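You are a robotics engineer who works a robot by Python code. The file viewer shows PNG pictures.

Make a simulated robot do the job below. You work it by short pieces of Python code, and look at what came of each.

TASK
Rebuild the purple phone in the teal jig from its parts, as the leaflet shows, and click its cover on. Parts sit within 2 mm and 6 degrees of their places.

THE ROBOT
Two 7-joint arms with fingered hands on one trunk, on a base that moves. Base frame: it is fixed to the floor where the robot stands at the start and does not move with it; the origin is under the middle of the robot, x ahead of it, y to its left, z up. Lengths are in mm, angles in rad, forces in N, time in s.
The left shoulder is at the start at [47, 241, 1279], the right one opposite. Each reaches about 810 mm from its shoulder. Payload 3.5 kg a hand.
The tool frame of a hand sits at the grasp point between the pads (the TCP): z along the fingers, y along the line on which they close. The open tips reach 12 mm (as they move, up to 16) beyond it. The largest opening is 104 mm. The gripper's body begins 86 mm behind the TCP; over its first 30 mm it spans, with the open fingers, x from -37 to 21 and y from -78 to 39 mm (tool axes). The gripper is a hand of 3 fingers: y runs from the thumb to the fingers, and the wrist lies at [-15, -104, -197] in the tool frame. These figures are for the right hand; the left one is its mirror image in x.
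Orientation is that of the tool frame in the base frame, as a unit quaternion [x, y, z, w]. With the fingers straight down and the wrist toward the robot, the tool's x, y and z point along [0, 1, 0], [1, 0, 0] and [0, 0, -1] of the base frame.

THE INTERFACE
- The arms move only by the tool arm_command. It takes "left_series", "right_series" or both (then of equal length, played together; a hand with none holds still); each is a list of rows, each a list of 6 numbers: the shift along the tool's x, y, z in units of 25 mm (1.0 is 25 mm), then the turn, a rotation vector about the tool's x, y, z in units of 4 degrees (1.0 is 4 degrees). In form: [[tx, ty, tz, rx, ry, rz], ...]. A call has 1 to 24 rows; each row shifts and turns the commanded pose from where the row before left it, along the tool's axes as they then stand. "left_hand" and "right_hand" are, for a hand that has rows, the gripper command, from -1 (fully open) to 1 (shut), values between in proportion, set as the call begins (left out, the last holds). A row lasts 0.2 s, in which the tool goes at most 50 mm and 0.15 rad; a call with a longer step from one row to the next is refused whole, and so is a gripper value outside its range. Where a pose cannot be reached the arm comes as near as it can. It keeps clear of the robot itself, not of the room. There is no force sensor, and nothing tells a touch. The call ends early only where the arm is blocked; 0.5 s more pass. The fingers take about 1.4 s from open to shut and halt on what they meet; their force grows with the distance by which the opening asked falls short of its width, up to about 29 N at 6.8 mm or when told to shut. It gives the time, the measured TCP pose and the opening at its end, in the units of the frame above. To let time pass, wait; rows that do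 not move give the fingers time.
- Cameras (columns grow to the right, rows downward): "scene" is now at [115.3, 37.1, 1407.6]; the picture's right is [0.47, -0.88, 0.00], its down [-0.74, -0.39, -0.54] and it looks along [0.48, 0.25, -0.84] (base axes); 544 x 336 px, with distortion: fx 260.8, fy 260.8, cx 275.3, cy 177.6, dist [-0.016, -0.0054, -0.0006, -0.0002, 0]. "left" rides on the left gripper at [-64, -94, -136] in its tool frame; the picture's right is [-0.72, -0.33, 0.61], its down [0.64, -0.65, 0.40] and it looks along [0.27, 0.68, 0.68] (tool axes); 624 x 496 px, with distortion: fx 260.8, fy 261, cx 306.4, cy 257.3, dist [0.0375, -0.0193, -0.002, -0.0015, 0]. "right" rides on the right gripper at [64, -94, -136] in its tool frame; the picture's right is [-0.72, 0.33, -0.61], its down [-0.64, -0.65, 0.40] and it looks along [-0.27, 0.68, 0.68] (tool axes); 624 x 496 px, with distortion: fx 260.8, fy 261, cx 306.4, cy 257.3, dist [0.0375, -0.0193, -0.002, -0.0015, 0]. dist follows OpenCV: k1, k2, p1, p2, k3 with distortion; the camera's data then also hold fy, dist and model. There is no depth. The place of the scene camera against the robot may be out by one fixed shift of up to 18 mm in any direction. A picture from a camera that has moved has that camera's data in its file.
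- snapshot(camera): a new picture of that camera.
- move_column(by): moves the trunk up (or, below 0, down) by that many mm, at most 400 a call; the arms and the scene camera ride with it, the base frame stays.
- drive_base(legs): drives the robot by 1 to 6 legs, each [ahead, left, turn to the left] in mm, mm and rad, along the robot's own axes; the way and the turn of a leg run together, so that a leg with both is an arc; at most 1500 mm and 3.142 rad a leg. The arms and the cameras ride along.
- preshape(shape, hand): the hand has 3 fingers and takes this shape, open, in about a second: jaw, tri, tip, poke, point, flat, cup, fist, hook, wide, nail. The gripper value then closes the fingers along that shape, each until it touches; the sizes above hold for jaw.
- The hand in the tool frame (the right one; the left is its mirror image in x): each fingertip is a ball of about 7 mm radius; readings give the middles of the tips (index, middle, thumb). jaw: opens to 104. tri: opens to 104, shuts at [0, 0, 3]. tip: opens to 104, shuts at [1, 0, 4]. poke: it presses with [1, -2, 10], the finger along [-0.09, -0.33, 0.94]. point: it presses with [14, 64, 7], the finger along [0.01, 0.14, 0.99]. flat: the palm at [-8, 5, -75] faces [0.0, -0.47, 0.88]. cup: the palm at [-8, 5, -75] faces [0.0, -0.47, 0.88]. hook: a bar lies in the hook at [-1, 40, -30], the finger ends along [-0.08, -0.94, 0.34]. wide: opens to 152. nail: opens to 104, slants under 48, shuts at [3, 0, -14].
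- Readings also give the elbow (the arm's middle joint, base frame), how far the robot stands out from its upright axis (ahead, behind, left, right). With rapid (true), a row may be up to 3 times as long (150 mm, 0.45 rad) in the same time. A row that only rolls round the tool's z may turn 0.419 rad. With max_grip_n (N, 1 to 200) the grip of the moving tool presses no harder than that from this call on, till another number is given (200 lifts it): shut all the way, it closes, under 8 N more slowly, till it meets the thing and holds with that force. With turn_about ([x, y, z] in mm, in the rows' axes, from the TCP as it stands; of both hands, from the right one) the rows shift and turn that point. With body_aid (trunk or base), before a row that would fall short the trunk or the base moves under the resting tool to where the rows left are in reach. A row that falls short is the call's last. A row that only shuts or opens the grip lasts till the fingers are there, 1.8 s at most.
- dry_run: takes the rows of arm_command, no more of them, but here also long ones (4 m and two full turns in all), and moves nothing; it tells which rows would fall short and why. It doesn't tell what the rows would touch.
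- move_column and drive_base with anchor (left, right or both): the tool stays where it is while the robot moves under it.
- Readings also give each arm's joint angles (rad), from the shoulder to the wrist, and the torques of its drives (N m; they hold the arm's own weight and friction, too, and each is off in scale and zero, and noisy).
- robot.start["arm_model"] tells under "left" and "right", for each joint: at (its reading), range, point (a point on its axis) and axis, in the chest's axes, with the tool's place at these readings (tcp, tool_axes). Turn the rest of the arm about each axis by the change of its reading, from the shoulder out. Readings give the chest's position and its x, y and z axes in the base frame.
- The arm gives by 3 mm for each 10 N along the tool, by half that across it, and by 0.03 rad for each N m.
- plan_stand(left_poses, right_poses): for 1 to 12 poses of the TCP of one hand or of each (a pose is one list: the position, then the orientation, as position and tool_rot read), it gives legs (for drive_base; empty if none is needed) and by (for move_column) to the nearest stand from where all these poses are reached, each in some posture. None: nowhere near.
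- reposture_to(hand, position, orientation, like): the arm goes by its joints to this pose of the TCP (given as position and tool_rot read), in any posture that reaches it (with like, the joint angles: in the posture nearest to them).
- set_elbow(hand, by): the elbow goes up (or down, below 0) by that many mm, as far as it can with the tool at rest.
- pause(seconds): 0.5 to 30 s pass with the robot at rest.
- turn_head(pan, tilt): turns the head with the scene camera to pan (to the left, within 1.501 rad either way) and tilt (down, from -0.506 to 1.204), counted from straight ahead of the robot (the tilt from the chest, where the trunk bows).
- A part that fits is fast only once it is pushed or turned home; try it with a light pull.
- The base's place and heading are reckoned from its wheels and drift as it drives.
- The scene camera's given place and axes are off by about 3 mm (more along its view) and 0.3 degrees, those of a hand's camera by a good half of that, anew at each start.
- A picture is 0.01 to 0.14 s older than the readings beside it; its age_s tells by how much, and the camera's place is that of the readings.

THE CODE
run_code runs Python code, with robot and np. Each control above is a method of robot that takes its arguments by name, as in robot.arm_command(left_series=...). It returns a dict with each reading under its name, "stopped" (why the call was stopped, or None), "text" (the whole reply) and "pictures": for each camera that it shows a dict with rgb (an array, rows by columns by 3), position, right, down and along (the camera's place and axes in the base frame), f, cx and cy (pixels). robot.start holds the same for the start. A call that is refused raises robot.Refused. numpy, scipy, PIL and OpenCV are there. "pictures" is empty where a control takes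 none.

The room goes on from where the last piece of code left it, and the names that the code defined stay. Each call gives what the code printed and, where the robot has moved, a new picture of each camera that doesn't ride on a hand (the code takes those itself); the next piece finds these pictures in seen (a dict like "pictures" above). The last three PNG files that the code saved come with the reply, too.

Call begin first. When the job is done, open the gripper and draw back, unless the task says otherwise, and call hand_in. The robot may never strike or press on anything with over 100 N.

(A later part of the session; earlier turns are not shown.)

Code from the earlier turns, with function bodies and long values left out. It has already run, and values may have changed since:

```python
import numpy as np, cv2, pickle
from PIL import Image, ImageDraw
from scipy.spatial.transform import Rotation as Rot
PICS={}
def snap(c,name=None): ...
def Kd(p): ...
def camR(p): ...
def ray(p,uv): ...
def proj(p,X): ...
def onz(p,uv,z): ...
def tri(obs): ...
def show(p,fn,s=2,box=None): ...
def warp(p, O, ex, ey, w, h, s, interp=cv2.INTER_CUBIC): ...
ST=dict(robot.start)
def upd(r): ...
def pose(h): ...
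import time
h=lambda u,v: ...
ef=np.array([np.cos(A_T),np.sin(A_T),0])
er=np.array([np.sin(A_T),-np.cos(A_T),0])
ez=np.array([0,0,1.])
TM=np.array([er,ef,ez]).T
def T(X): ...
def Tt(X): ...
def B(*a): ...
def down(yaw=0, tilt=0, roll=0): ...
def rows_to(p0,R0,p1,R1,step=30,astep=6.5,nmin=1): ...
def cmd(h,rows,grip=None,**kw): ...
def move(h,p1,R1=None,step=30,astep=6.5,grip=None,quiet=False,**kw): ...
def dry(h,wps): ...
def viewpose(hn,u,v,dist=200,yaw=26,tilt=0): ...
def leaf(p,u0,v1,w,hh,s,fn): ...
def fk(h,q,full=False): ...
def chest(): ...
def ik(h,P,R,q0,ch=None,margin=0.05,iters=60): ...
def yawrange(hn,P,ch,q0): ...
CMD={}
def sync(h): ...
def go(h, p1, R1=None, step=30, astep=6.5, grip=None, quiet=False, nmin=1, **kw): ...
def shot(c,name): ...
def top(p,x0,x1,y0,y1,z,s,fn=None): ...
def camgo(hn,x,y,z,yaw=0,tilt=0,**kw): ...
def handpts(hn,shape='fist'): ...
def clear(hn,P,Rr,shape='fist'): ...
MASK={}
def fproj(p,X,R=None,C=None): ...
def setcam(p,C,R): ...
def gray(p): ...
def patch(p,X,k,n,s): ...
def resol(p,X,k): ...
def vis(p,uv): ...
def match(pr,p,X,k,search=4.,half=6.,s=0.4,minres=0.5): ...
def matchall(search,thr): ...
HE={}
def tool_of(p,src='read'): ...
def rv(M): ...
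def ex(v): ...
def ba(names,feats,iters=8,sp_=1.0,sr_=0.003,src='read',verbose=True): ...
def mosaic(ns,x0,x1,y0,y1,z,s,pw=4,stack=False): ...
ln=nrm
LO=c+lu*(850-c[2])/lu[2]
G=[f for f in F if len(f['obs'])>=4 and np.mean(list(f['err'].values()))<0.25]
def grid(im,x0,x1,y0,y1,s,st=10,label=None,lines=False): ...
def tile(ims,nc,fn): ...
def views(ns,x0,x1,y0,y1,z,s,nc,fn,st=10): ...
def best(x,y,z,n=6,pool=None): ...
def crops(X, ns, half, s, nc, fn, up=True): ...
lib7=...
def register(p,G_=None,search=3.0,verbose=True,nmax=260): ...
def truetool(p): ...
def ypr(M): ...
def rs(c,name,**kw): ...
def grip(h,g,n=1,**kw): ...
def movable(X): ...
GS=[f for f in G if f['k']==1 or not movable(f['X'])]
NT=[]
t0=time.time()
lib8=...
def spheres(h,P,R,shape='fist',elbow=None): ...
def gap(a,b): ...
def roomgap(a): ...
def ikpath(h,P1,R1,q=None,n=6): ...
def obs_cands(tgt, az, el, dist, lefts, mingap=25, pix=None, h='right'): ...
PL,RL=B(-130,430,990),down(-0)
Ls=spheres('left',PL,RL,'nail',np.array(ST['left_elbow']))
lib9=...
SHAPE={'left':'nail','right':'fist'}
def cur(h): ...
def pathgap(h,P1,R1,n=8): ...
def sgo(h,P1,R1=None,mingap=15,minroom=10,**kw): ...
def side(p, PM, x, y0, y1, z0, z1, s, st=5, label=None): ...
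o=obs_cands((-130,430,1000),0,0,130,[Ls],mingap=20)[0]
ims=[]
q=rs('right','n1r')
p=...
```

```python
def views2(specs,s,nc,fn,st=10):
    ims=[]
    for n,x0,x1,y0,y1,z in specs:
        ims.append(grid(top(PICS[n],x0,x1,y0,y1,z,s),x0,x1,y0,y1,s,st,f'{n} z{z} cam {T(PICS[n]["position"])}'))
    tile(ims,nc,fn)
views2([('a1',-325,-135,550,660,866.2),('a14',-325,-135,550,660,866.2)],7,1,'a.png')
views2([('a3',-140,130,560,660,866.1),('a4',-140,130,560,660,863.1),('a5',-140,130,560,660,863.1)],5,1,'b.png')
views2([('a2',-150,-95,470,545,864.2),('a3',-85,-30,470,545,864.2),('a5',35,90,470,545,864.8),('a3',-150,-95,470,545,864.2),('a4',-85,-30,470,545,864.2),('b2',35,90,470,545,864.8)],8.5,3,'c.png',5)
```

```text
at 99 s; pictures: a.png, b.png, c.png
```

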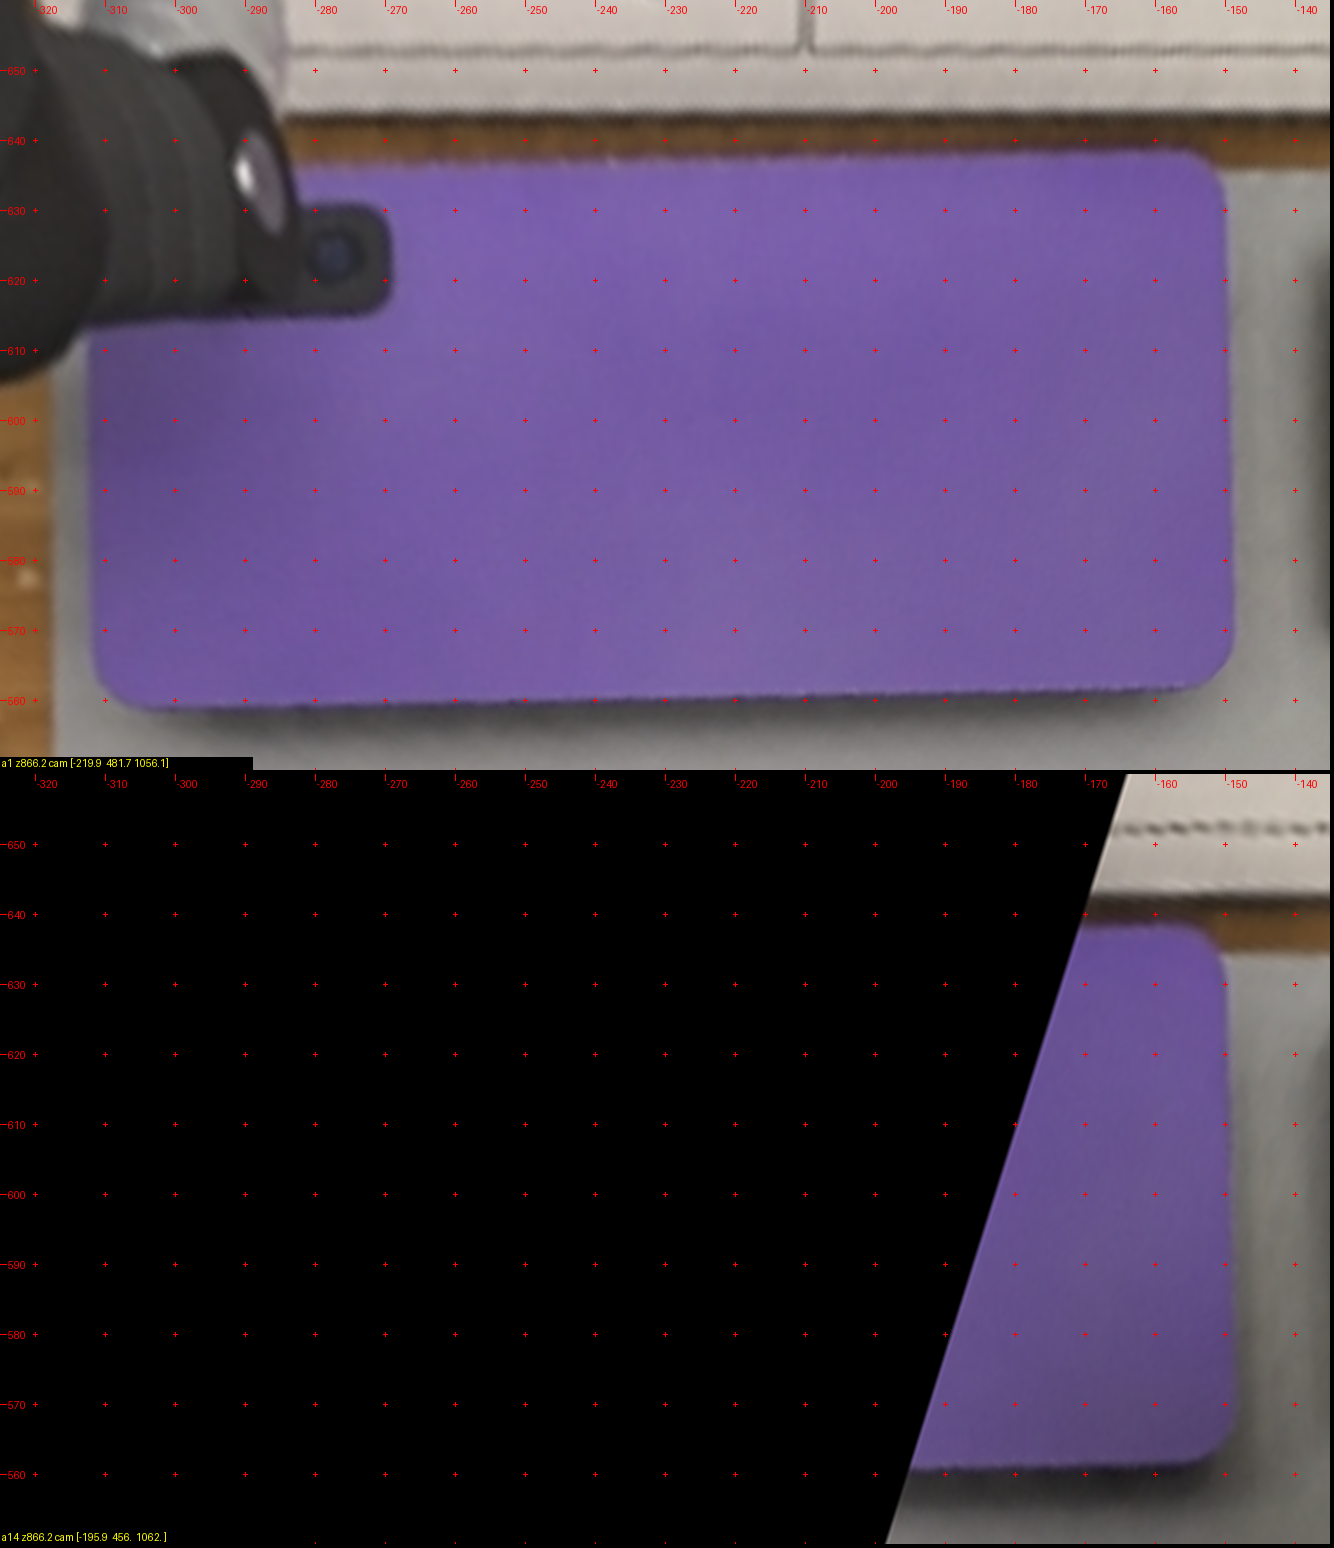

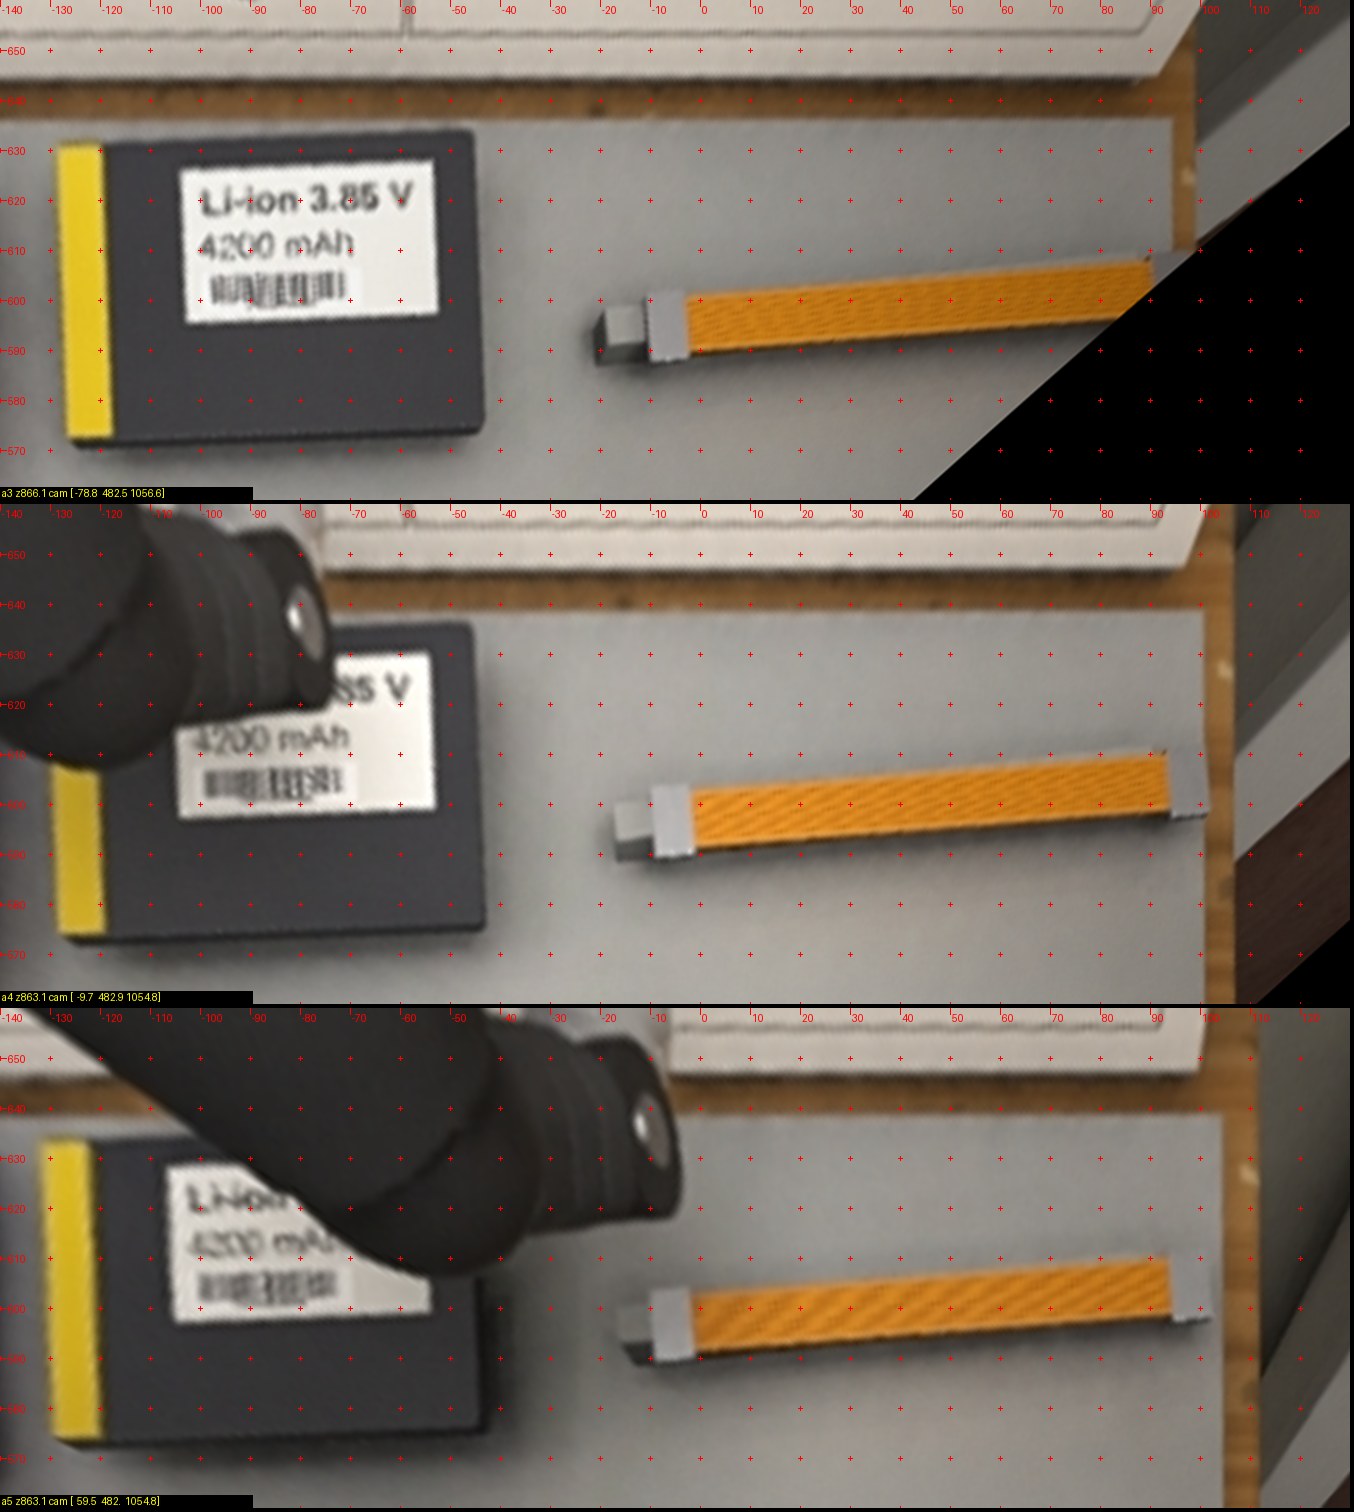

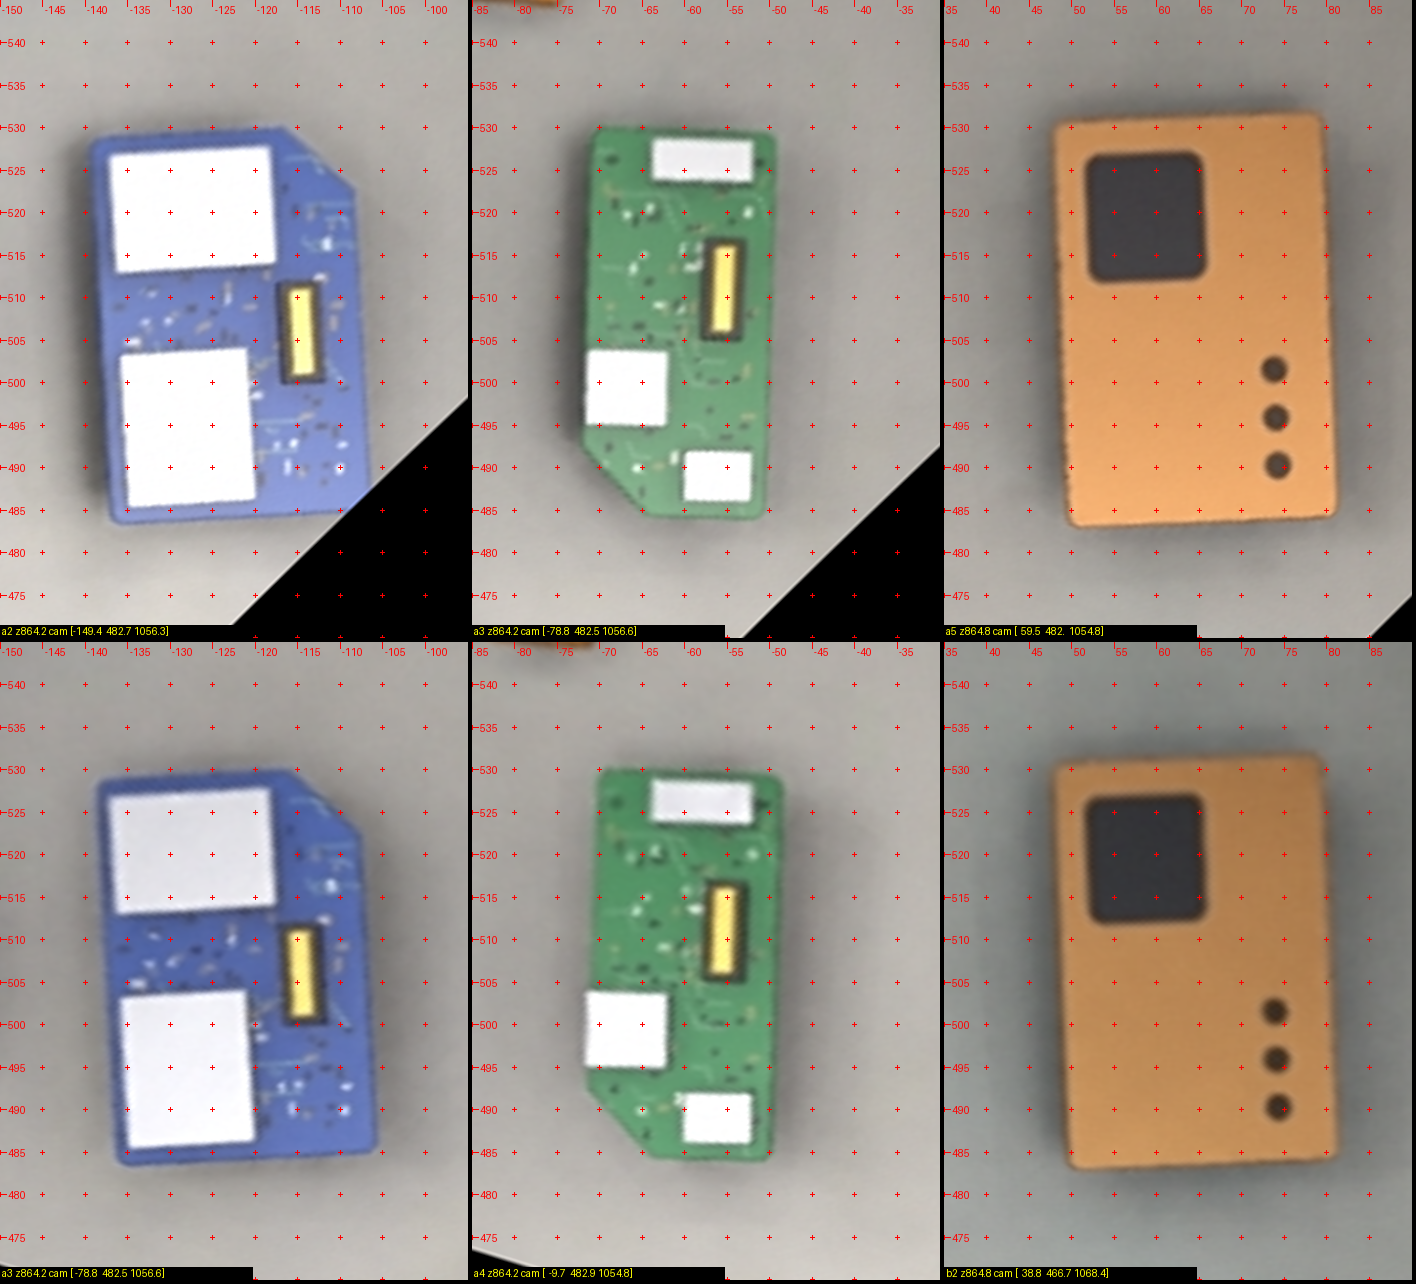

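```python
sgo('left',(-230,430,1010),down(0))
sgo('left',(-400,460,1030),down(0))
Ls=cur('left')
for tgt,az,el,dist in[((-60,507,862),-90,15,200),((-60,507,862),-60,15,180),((60,507,862),-90,15,170),((60,507,862),-30,10,150),((90,600,862),-30,10,150),((20,400,865),-90,10,140),((90,400,865),0,10,130),((-200,507,860),-60,15,200)]:
    o=obs_cands(tgt,az,el,dist,[Ls],mingap=20); print(tgt,az,el,len(o))
    for c in o[:2]: print('   ',c[:5],c[6],ypr(c[5].as_matrix()))
```

```text
left at [-230.9  430.9 1012.1] err [-0.9  0.9  2.1] rot err [-0.34 -0.12  0.11] w 86.1
left at [-401.8  459.  1031.4] err [-1.8 -1.   1.4] rot err [-0.36 -0.28  0.11] w 86.1
(-60, 507, 862) -90 15 0
(-60, 507, 862) -60 15 0
(60, 507, 862) -90 15 0
(60, 507, 862) -30 10 2
    (27, 485, 18, (100, 250), array([106.5 , 587.19, 914.84])) [ 1.02  0.02 -1.87  0.31 -2.34 -1.06 -2.7 ] [ 53.44 -60.28 -12.85]
    (37, 467, 32, (100, 250), array([ 94.85, 574.72, 936.72])) [ 0.96  0.16 -1.48  0.63 -2.77 -0.94 -2.92] [ 64.71 -59.38 -30.75]
<string>:32: RuntimeWarning: divide by zero encountered in scalar divide
(90, 600, 862) -30 10 0
(20, 400, 865) -90 10 0
(90, 400, 865) 0 10 1
    (44, 428, 35, (100, 250), array([ 65.85, 471.48, 940.61])) [ 1.13  0.12 -2.06  0.54 -2.59 -1.44 -2.85] [ 97.39 -58.61 -34.88]
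(-200, 507, 860) -60 15 0
at 102 s; pictures: scene
```

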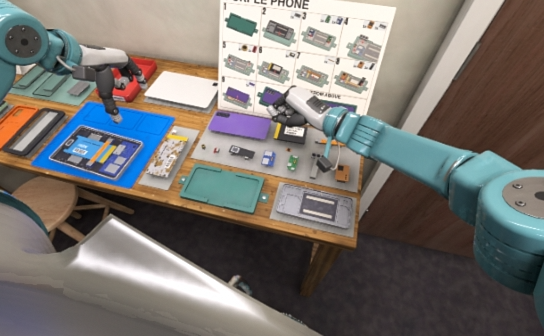

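```python
o1=obs_cands((60,507,862),-30,10,150,[Ls],mingap=20)[1]
sgo('right',(90,560,990),o1[5])
sgo('right',o1[4],o1[5])
q=rs('right','lo1'); show(q,'a.png',2)
o2=obs_cands((90,400,865),0,10,130,[Ls],mingap=20)[0]
sgo('right',o2[4],o2[5])
q=rs('right','lo2'); show(q,'b.png',2)
```

```text
right at [ 89.4 559.4 991.3] err [-0.6 -0.6  1.3] rot err [ 0.4  -0.06  0.1 ] w 0.0
right at [ 94.5 576.  938.5] err [-0.3  1.3  1.8] rot err [0.35 0.06 0.19] w 0.0
reg right: 40/42 med 0.14 tcp [ 93.65 575.33 937.95] vs read [-0.9 -0.7 -0.6] ypr [ 65.04 -59.57 -30.98]
right at [ 65.1 471.6 942.9] err [-0.7  0.1  2.3] rot err [ 0.14  0.25 -0.07] w 0.0
reg right: 43/50 med 0.14 tcp [ 65.54 471.1  942.19] vs read [ 0.4 -0.5 -0.7] ypr [ 97.3  -58.83 -35.1 ]
at 106 s; pictures: scene, a.png, b.png
```

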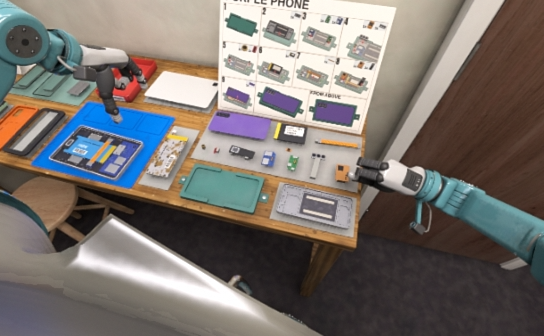

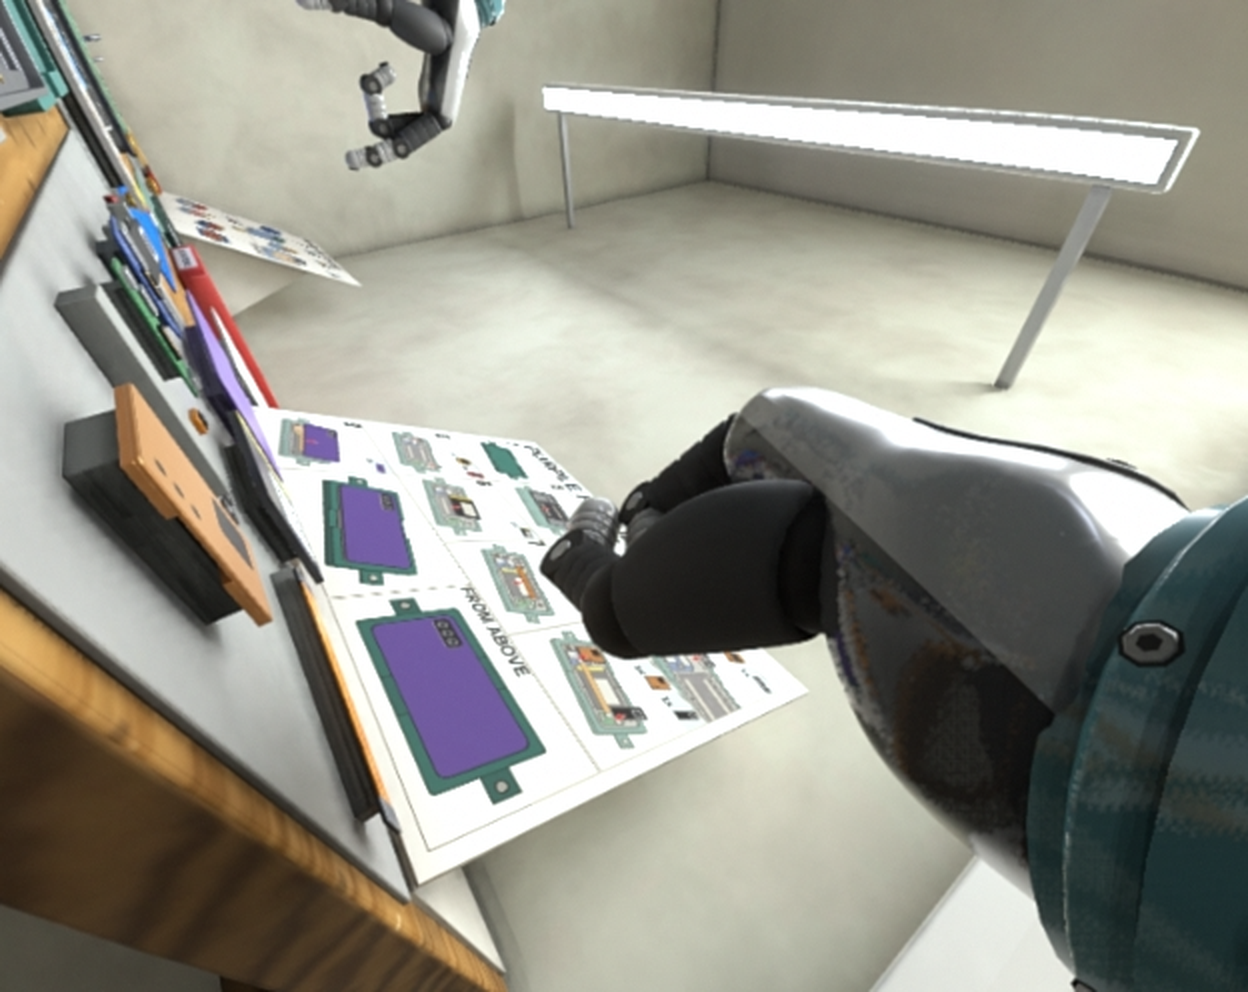

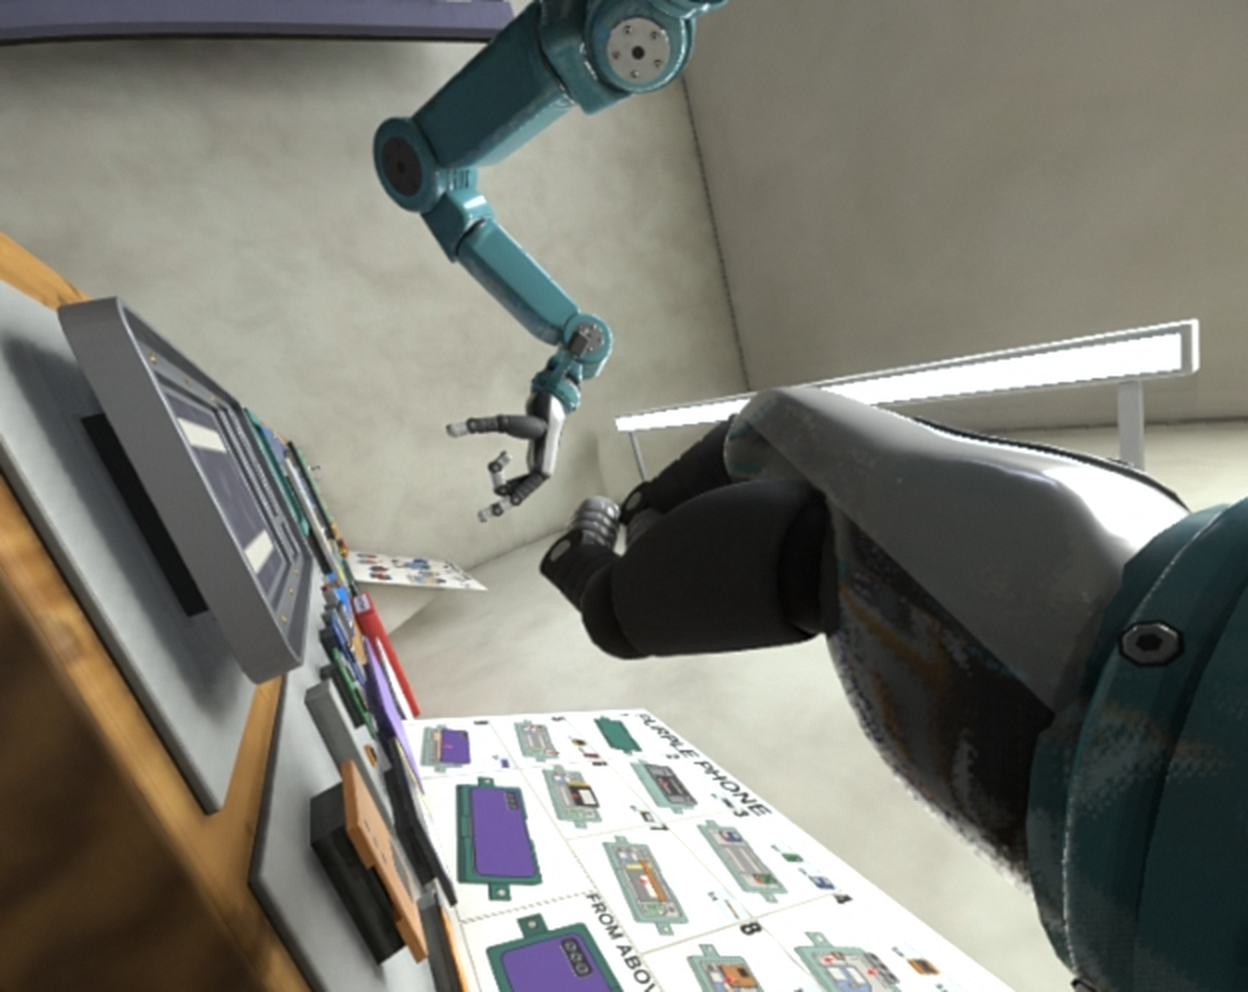

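```python
def vplane(n,axis,c,a0,a1,z0,z1,s,st=5):
    p=PICS[n]
    if axis=='x': im=warp(p,B(c,a0,z1),ef,-ez,a1-a0,z1-z0,s)
    else: im=warp(p,B(a0,c,z1),er,-ez,a1-a0,z1-z0,s)
    return grid(im,a0,a1,z0,z1,s,st,f'{n} {axis}={c}')
tile([vplane('lo2','x',96,355,450,845,880,14),vplane('lo1','x',80.5,470,565,845,880,14)],1,'a.png')
tile([vplane('lo1','x',101,570,640,845,875,16),vplane('lo1','x',-43.5,565,645,845,875,16),vplane('lo1','x',-49.5,470,550,845,875,16)],1,'b.png')
tile([vplane('n1r','x',-107,470,550,850,872,16),vplane('n1r','x',-149.5,555,635,850,872,16),vplane('lo1','x',-149.5,555,635,850,872,16)],1,'c.png')
```

```text
at 106 s; pictures: a.png, b.png, c.png
```

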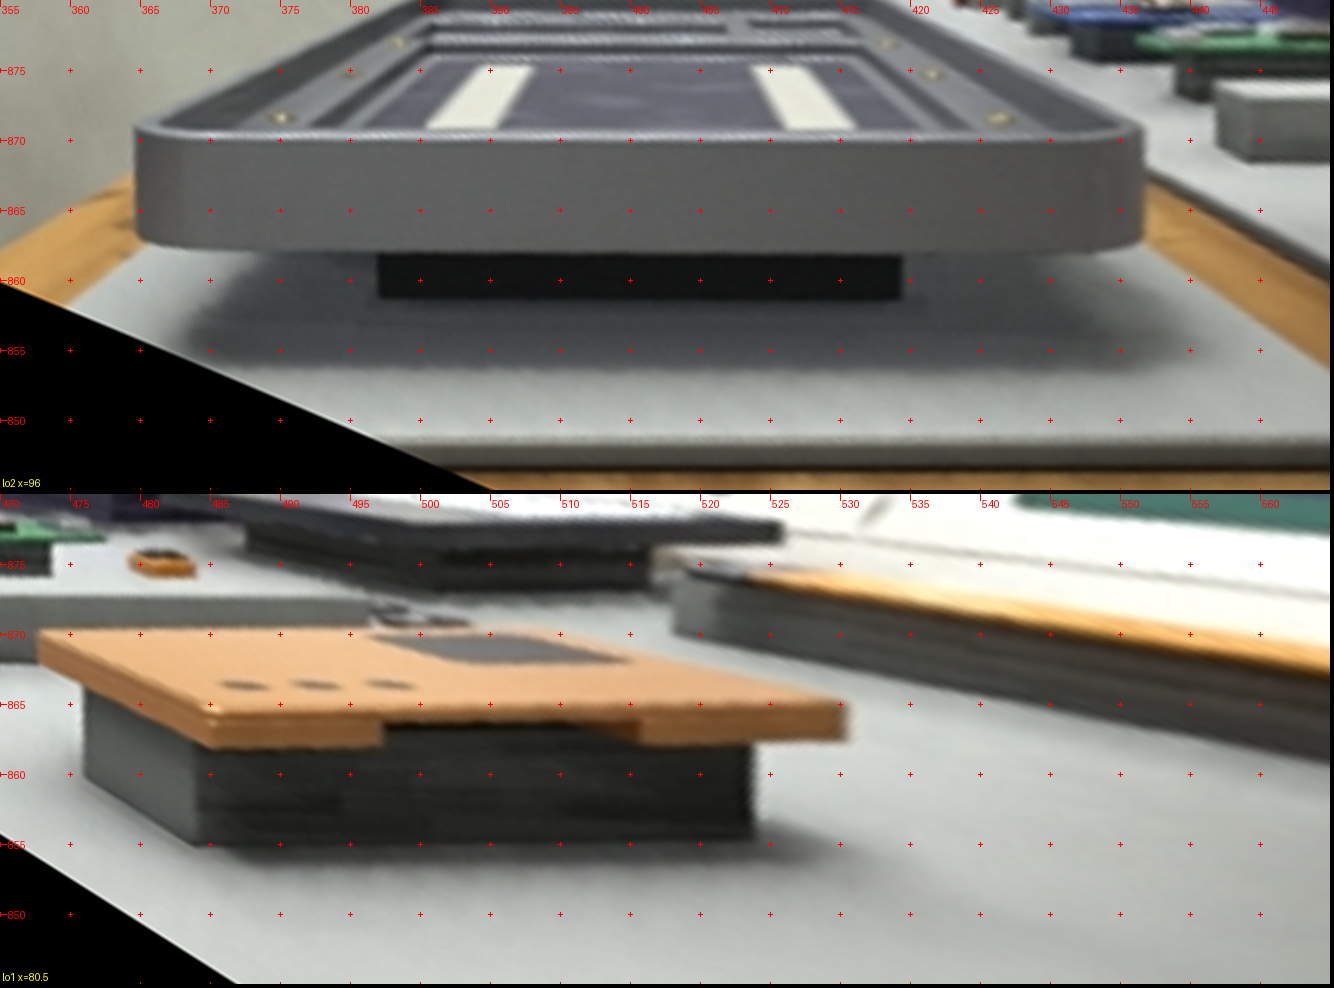

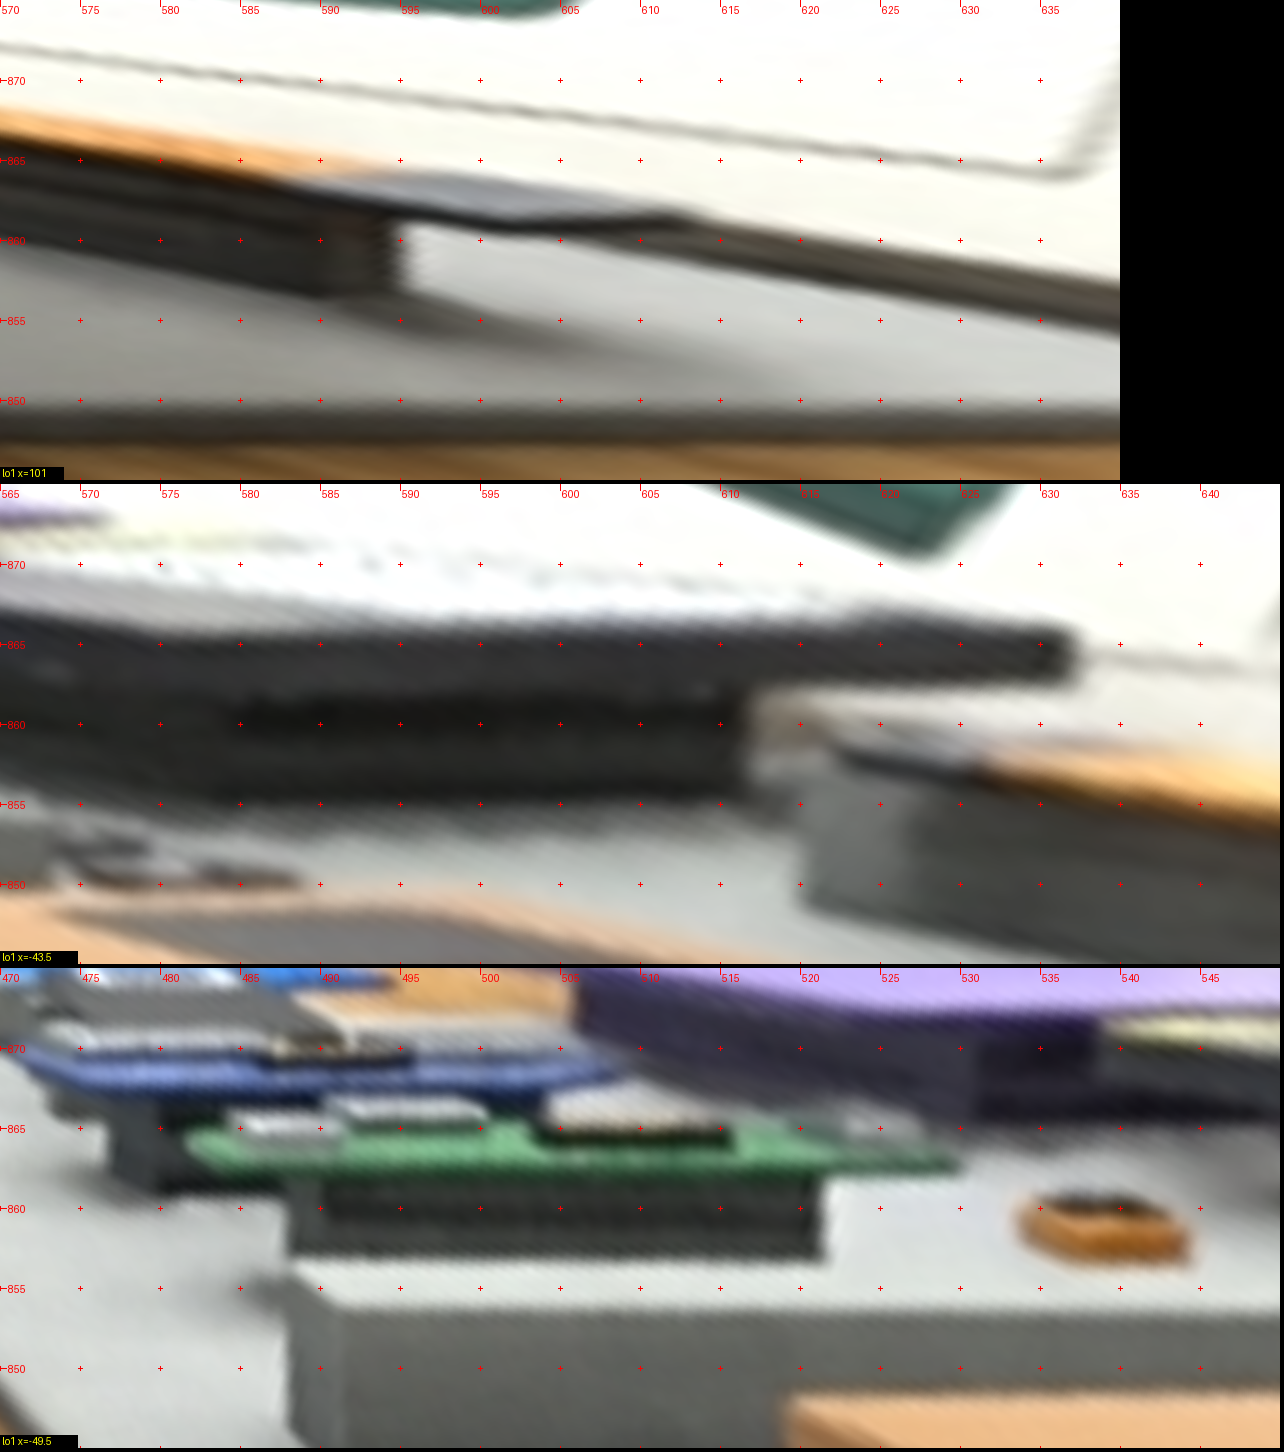

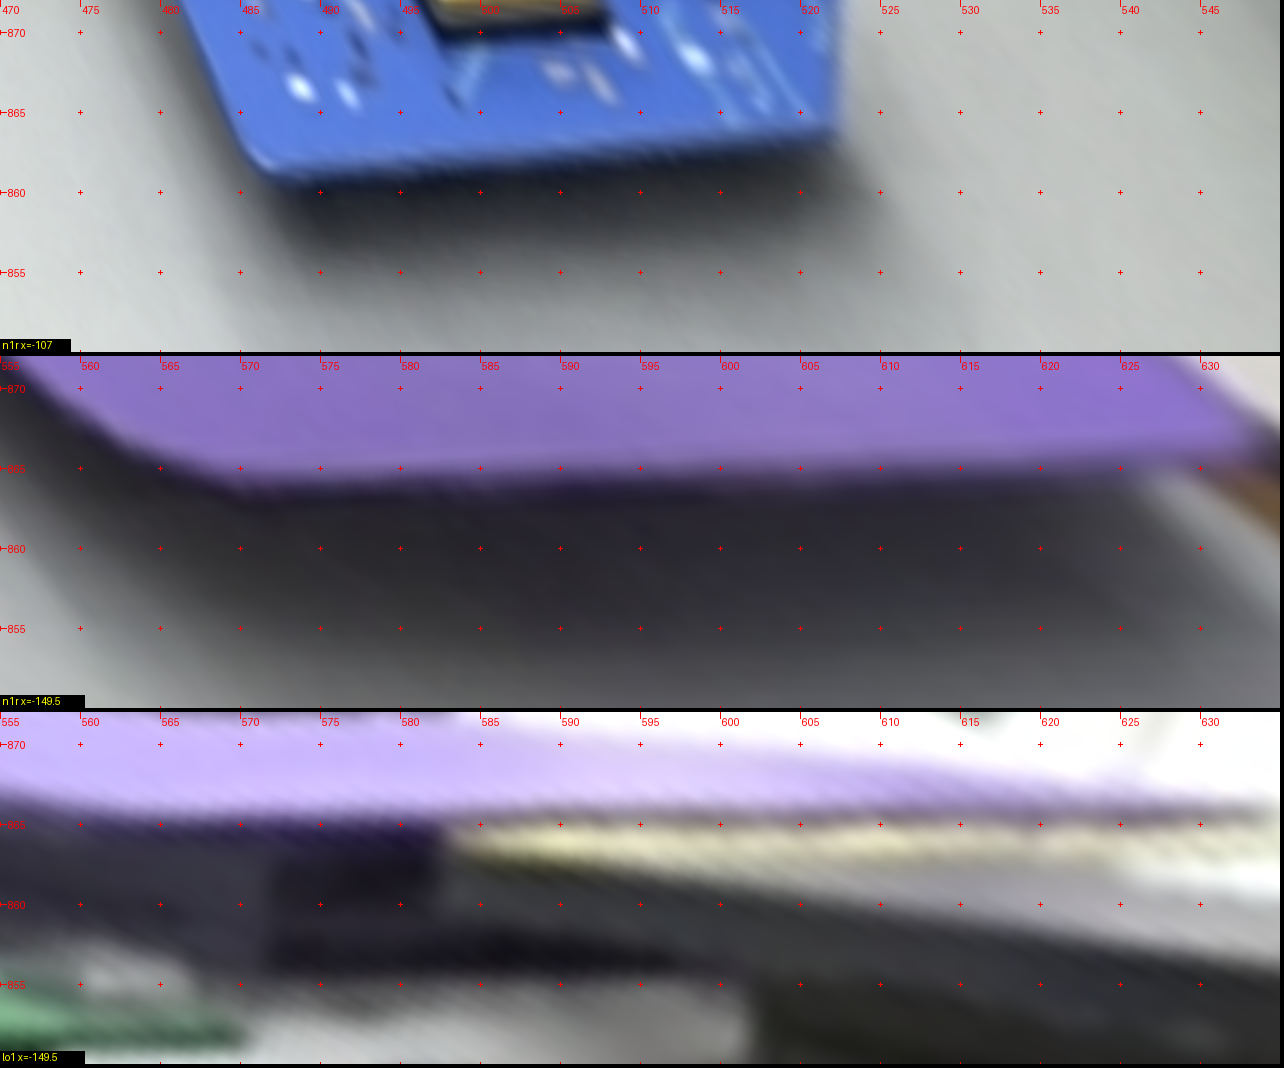

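```python
libA=r'''
def seg(a,b,z=None,st=1.0,trim=1.0):
    a=np.array(a,float);b=np.array(b,float)
    if z is not None: a=np.r_[a,z];b=np.r_[b,z]
    L=np.linalg.norm(b-a); t=(b-a)/L; s=np.linspace(trim,L-trim,max(2,int((L-2*trim)/st)+1))
    return np.c_[a+s[:,None]*t,np.tile(t,(len(s),1))]
def rect(cx,cy,w,h,z,st=1.0,trim=1.0,sides='lrtb'):
    x0,x1,y0,y1=cx-w/2,cx+w/2,cy-h/2,cy+h/2
    d={'b':((x0,y0),(x1,y0)),'r':((x1,y0),(x1,y1)),'t':((x1,y1),(x0,y1)),'l':((x0,y1),(x0,y0))}
    return np.concatenate([seg(*d[k],z,st,trim) for k in sides])
def circ(cx,cy,r,z,n=16):
    a=np.arange(n)*2*np.pi/n
    return np.c_[cx+r*np.cos(a),cy+r*np.sin(a),np.full(n,z),-np.sin(a),np.cos(a),np.zeros(n)]
def Rp(x): return (Rot.from_euler('z',x[3],degrees=True)*Rot.from_rotvec(np.radians([x[4],x[5],0]))).as_matrix()
def rgbf(p):
    if '_f' not in p: p['_f']=p['rgb'].astype(np.float32)
    return p['_f']
WORLD=(np.zeros(3),TM)
def toW(x,pts,fr=WORLD): return (pts@Rp(x).T+x[:3])@fr[1].T+fr[0]
def edges(p,X,D,rng,usemask=True,ming=5):
    u=fproj(p,X); t=fproj(p,X+0.3*D)-u; t/=np.linalg.norm(t,axis=1)[:,None]+1e-9; n=np.c_[t[:,1],-t[:,0]]
    s=np.arange(-rng-1,rng+1.01,0.25); pr=0
    for k in(-0.7,0,0.7):
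        q=(u[:,None]+s[None,:,None]*n[:,None]+k*t[:,None]).astype(np.float32)
        pr=pr+cv2.remap(rgbf(p),q[...,0],q[...,1],cv2.INTER_CUBIC)/3
    g=np.linalg.norm(pr[:,4:]-pr[:,:-4],axis=2); ss=s[2:-2]
    loc=np.zeros_like(g,bool); loc[:,1:-1]=(g[:,1:-1]>=g[:,2:])&(g[:,1:-1]>=g[:,:-2])
    sc=g*loc*np.exp(-0.5*(ss/rng)**2); j=np.clip(sc.argmax(1),1,len(ss)-2); i=np.arange(len(j))
    a,b,c=g[i,j-1],g[i,j],g[i,j+1]; off=ss[j]+0.25*np.clip(0.5*(a-c)/(a-2*b+c-1e-9),-1,1)
    H,W=p['rgb'].shape[:2]
    ok=(sc.max(1)>0)&(b>ming)&(u[:,0]>4)&(u[:,1]>4)&(u[:,0]<W-5)&(u[:,1]<H-5)
    if usemask:
        m=p.get('mask',MASK[p['cam']]); ok&=m[np.clip(u[:,1],0,H-1).astype(int),np.clip(u[:,0],0,W-1).astype(int)]>0
    return u+n*off[:,None],n,ok,np.minimum(b/25,1)
def efit(model,x0,obs,sig=(5,5,5,10,10,10),rngs=(4,3,2,1.5,1.5),verbose=True,usemask=True,nx=0):
    # obs: picture names or (name, frame); model: array, or function of (extra parameters, picture)
    obs=[(o,WORLD) if isinstance(o,str) else o for o in obs]
    x0=np.array(x0,float); x=x0.copy(); sig=np.array(sig,float)
    mf=model if callable(model) else (lambda e,p:model)
    for rng in rngs:
        E=[]
        for n,fr in obs:
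            p=PICS[n]; m=mf(x[6:],p); X=toW(x,m[:,:3],fr); D=m[:,3:]@Rp(x).T@fr[1].T
            E.append(edges(p,X,D,rng,usemask))
        def res(x): return np.concatenate([((fproj(PICS[n],toW(x,mf(x[6:],PICS[n])[:,:3],fr))-e[0])*e[1]).sum(1)[e[2]] for (n,fr),e in zip(obs,E)])
        w0=np.concatenate([e[3][e[2]] for e in E])
        for it in range(4):
            r=res(x); w=w0/(1+(r/(rng*0.3))**2)/0.8
            J=np.stack([(res(x+1e-3*e)-r)/1e-3 for e in np.eye(len(x))],1)
            A=np.r_[J*w[:,None],np.diag(1/sig)]
            x=x-np.linalg.lstsq(A,np.r_[r*w,(x-x0)/sig],rcond=None)[0]
    r=res(x)
    if verbose: print('fit',np.round(x,2),f'in {(np.abs(r)<0.5).sum()}/{len(r)} med {np.median(np.abs(r)):.2f} sd',np.round(np.sqrt(np.diag(np.linalg.inv(A.T@A))),2)[:6])
    return x
def pview(n,x,w,h,z,s,fr=WORLD,model=None,st=5,c=(0,0),label='',more=()):
    # picture n rectified to the plane z of the part at pose x
    p=PICS[n]; M=fr[1]@Rp(x); O=toW(x,np.array([[c[0]-w/2,c[1]+h/2,z]]),fr)[0]
    im=grid(warp(p,O,M[:,0],-M[:,1],w,h,s),c[0]-w/2,c[0]+w/2,c[1]-h/2,c[1]+h/2,s,st,f'{n} z{z} {label}')
    d=ImageDraw.Draw(im)
    L=([(toW(x,model[:,:3],fr),(0,255,255))] if model is not None else [])+list(more)
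    for X,col in L:
        C=p['position']; v=X-C; t=((O-C)@M[:,2])/(v@M[:,2]); Q=(C+v*t[:,None]-O)@M
        for a,b,_ in Q: d.ellipse([a*s-1,-b*s-1,a*s+1,-b*s+1],fill=col)
    return im
'''
open('libA.py','w').write(libA); exec(libA)
fv=['a6','a7','a8','a17','a18','b0','b1','b4','b5','b6','n0','n0r','a14','b7']
for n in('n0',): PICS[n]['mask']=MASK['left']
# strips: extra = cx, half distance, length, width
def mstr(e,p): return np.r_[rect(0,e[0],e[1],e[2],0),rect(0,-e[0],e[1],e[2],0)]
xs=efit(mstr,[23,401,864,-0.8,0,0,17.7,63,7],fv,sig=[3,3,3,3,3,3,2,2,2])
tile([pview(n,xs,180,90,3.0,7.5,c=(-9,0)) for n in('a7','a17')],1,'a.png')
tile([pview(n,xs,180,90,3.0,7.5,c=(-9,0)) for n in('b1','b6')],1,'b.png')
```

```text
Traceback (most recent call last):
  File "code31", line 72, in <module>
    xs=efit(mstr,[23,401,864,-0.8,0,0,17.7,63,7],fv,sig=[3,3,3,3,3,3,2,2,2])
ValueError: operands could not be broadcast together with shapes (276,2) (272,2)
at 106 s; pictures: none, as the robot has not moved
```

```python
libB=r'''
def seg(a,b,z=None,n=None,trim=1.0):
    a=np.array(a,float);b=np.array(b,float)
    if z is not None: a=np.r_[a,z];b=np.r_[b,z]
    L=np.linalg.norm(b-a); t=(b-a)/L; s=np.linspace(trim,L-trim,n or max(2,int((L-2*trim))+1))
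    return np.c_[a+s[:,None]*t,np.tile(t,(len(s),1))]
def rect(cx,cy,w,h,z,n=(None,None),trim=1.0,sides='lrtb'):
    x0,x1,y0,y1=cx-w/2,cx+w/2,cy-h/2,cy+h/2
    d={'b':((x0,y0),(x1,y0)),'r':((x1,y0),(x1,y1)),'t':((x1,y1),(x0,y1)),'l':((x0,y1),(x0,y0))}
    return np.concatenate([seg(*d[k],z,n[0] if k in'tb' else n[1],trim) for k in sides])
'''
open('libB.py','w').write(libB); exec(libB)
def mstr(e,p): return np.r_[rect(0,e[0],e[1],e[2],0,(30,5)),rect(0,-e[0],e[1],e[2],0,(30,5))]
xs=efit(mstr,[23,401,864,-0.8,0,0,17.7,63,7],fv,sig=[3,3,3,3,3,3,2,2,2])
tile([pview(n,xs,180,90,3.0,7.5,c=(-9,0)) for n in('a7','a17')],1,'a.png')
tile([pview(n,xs,180,90,3.0,7.5,c=(-9,0)) for n in('b1','b6')],1,'b.png')
```

```text
fit [ 22.99 401.15 864.02  -0.86  -0.16  -0.07  18.01  64.34   7.06] in 1525/1525 med 0.07 sd [0.04 0.02 0.08 0.04 0.24 0.19]
at 106 s; pictures: a.png, b.png
```

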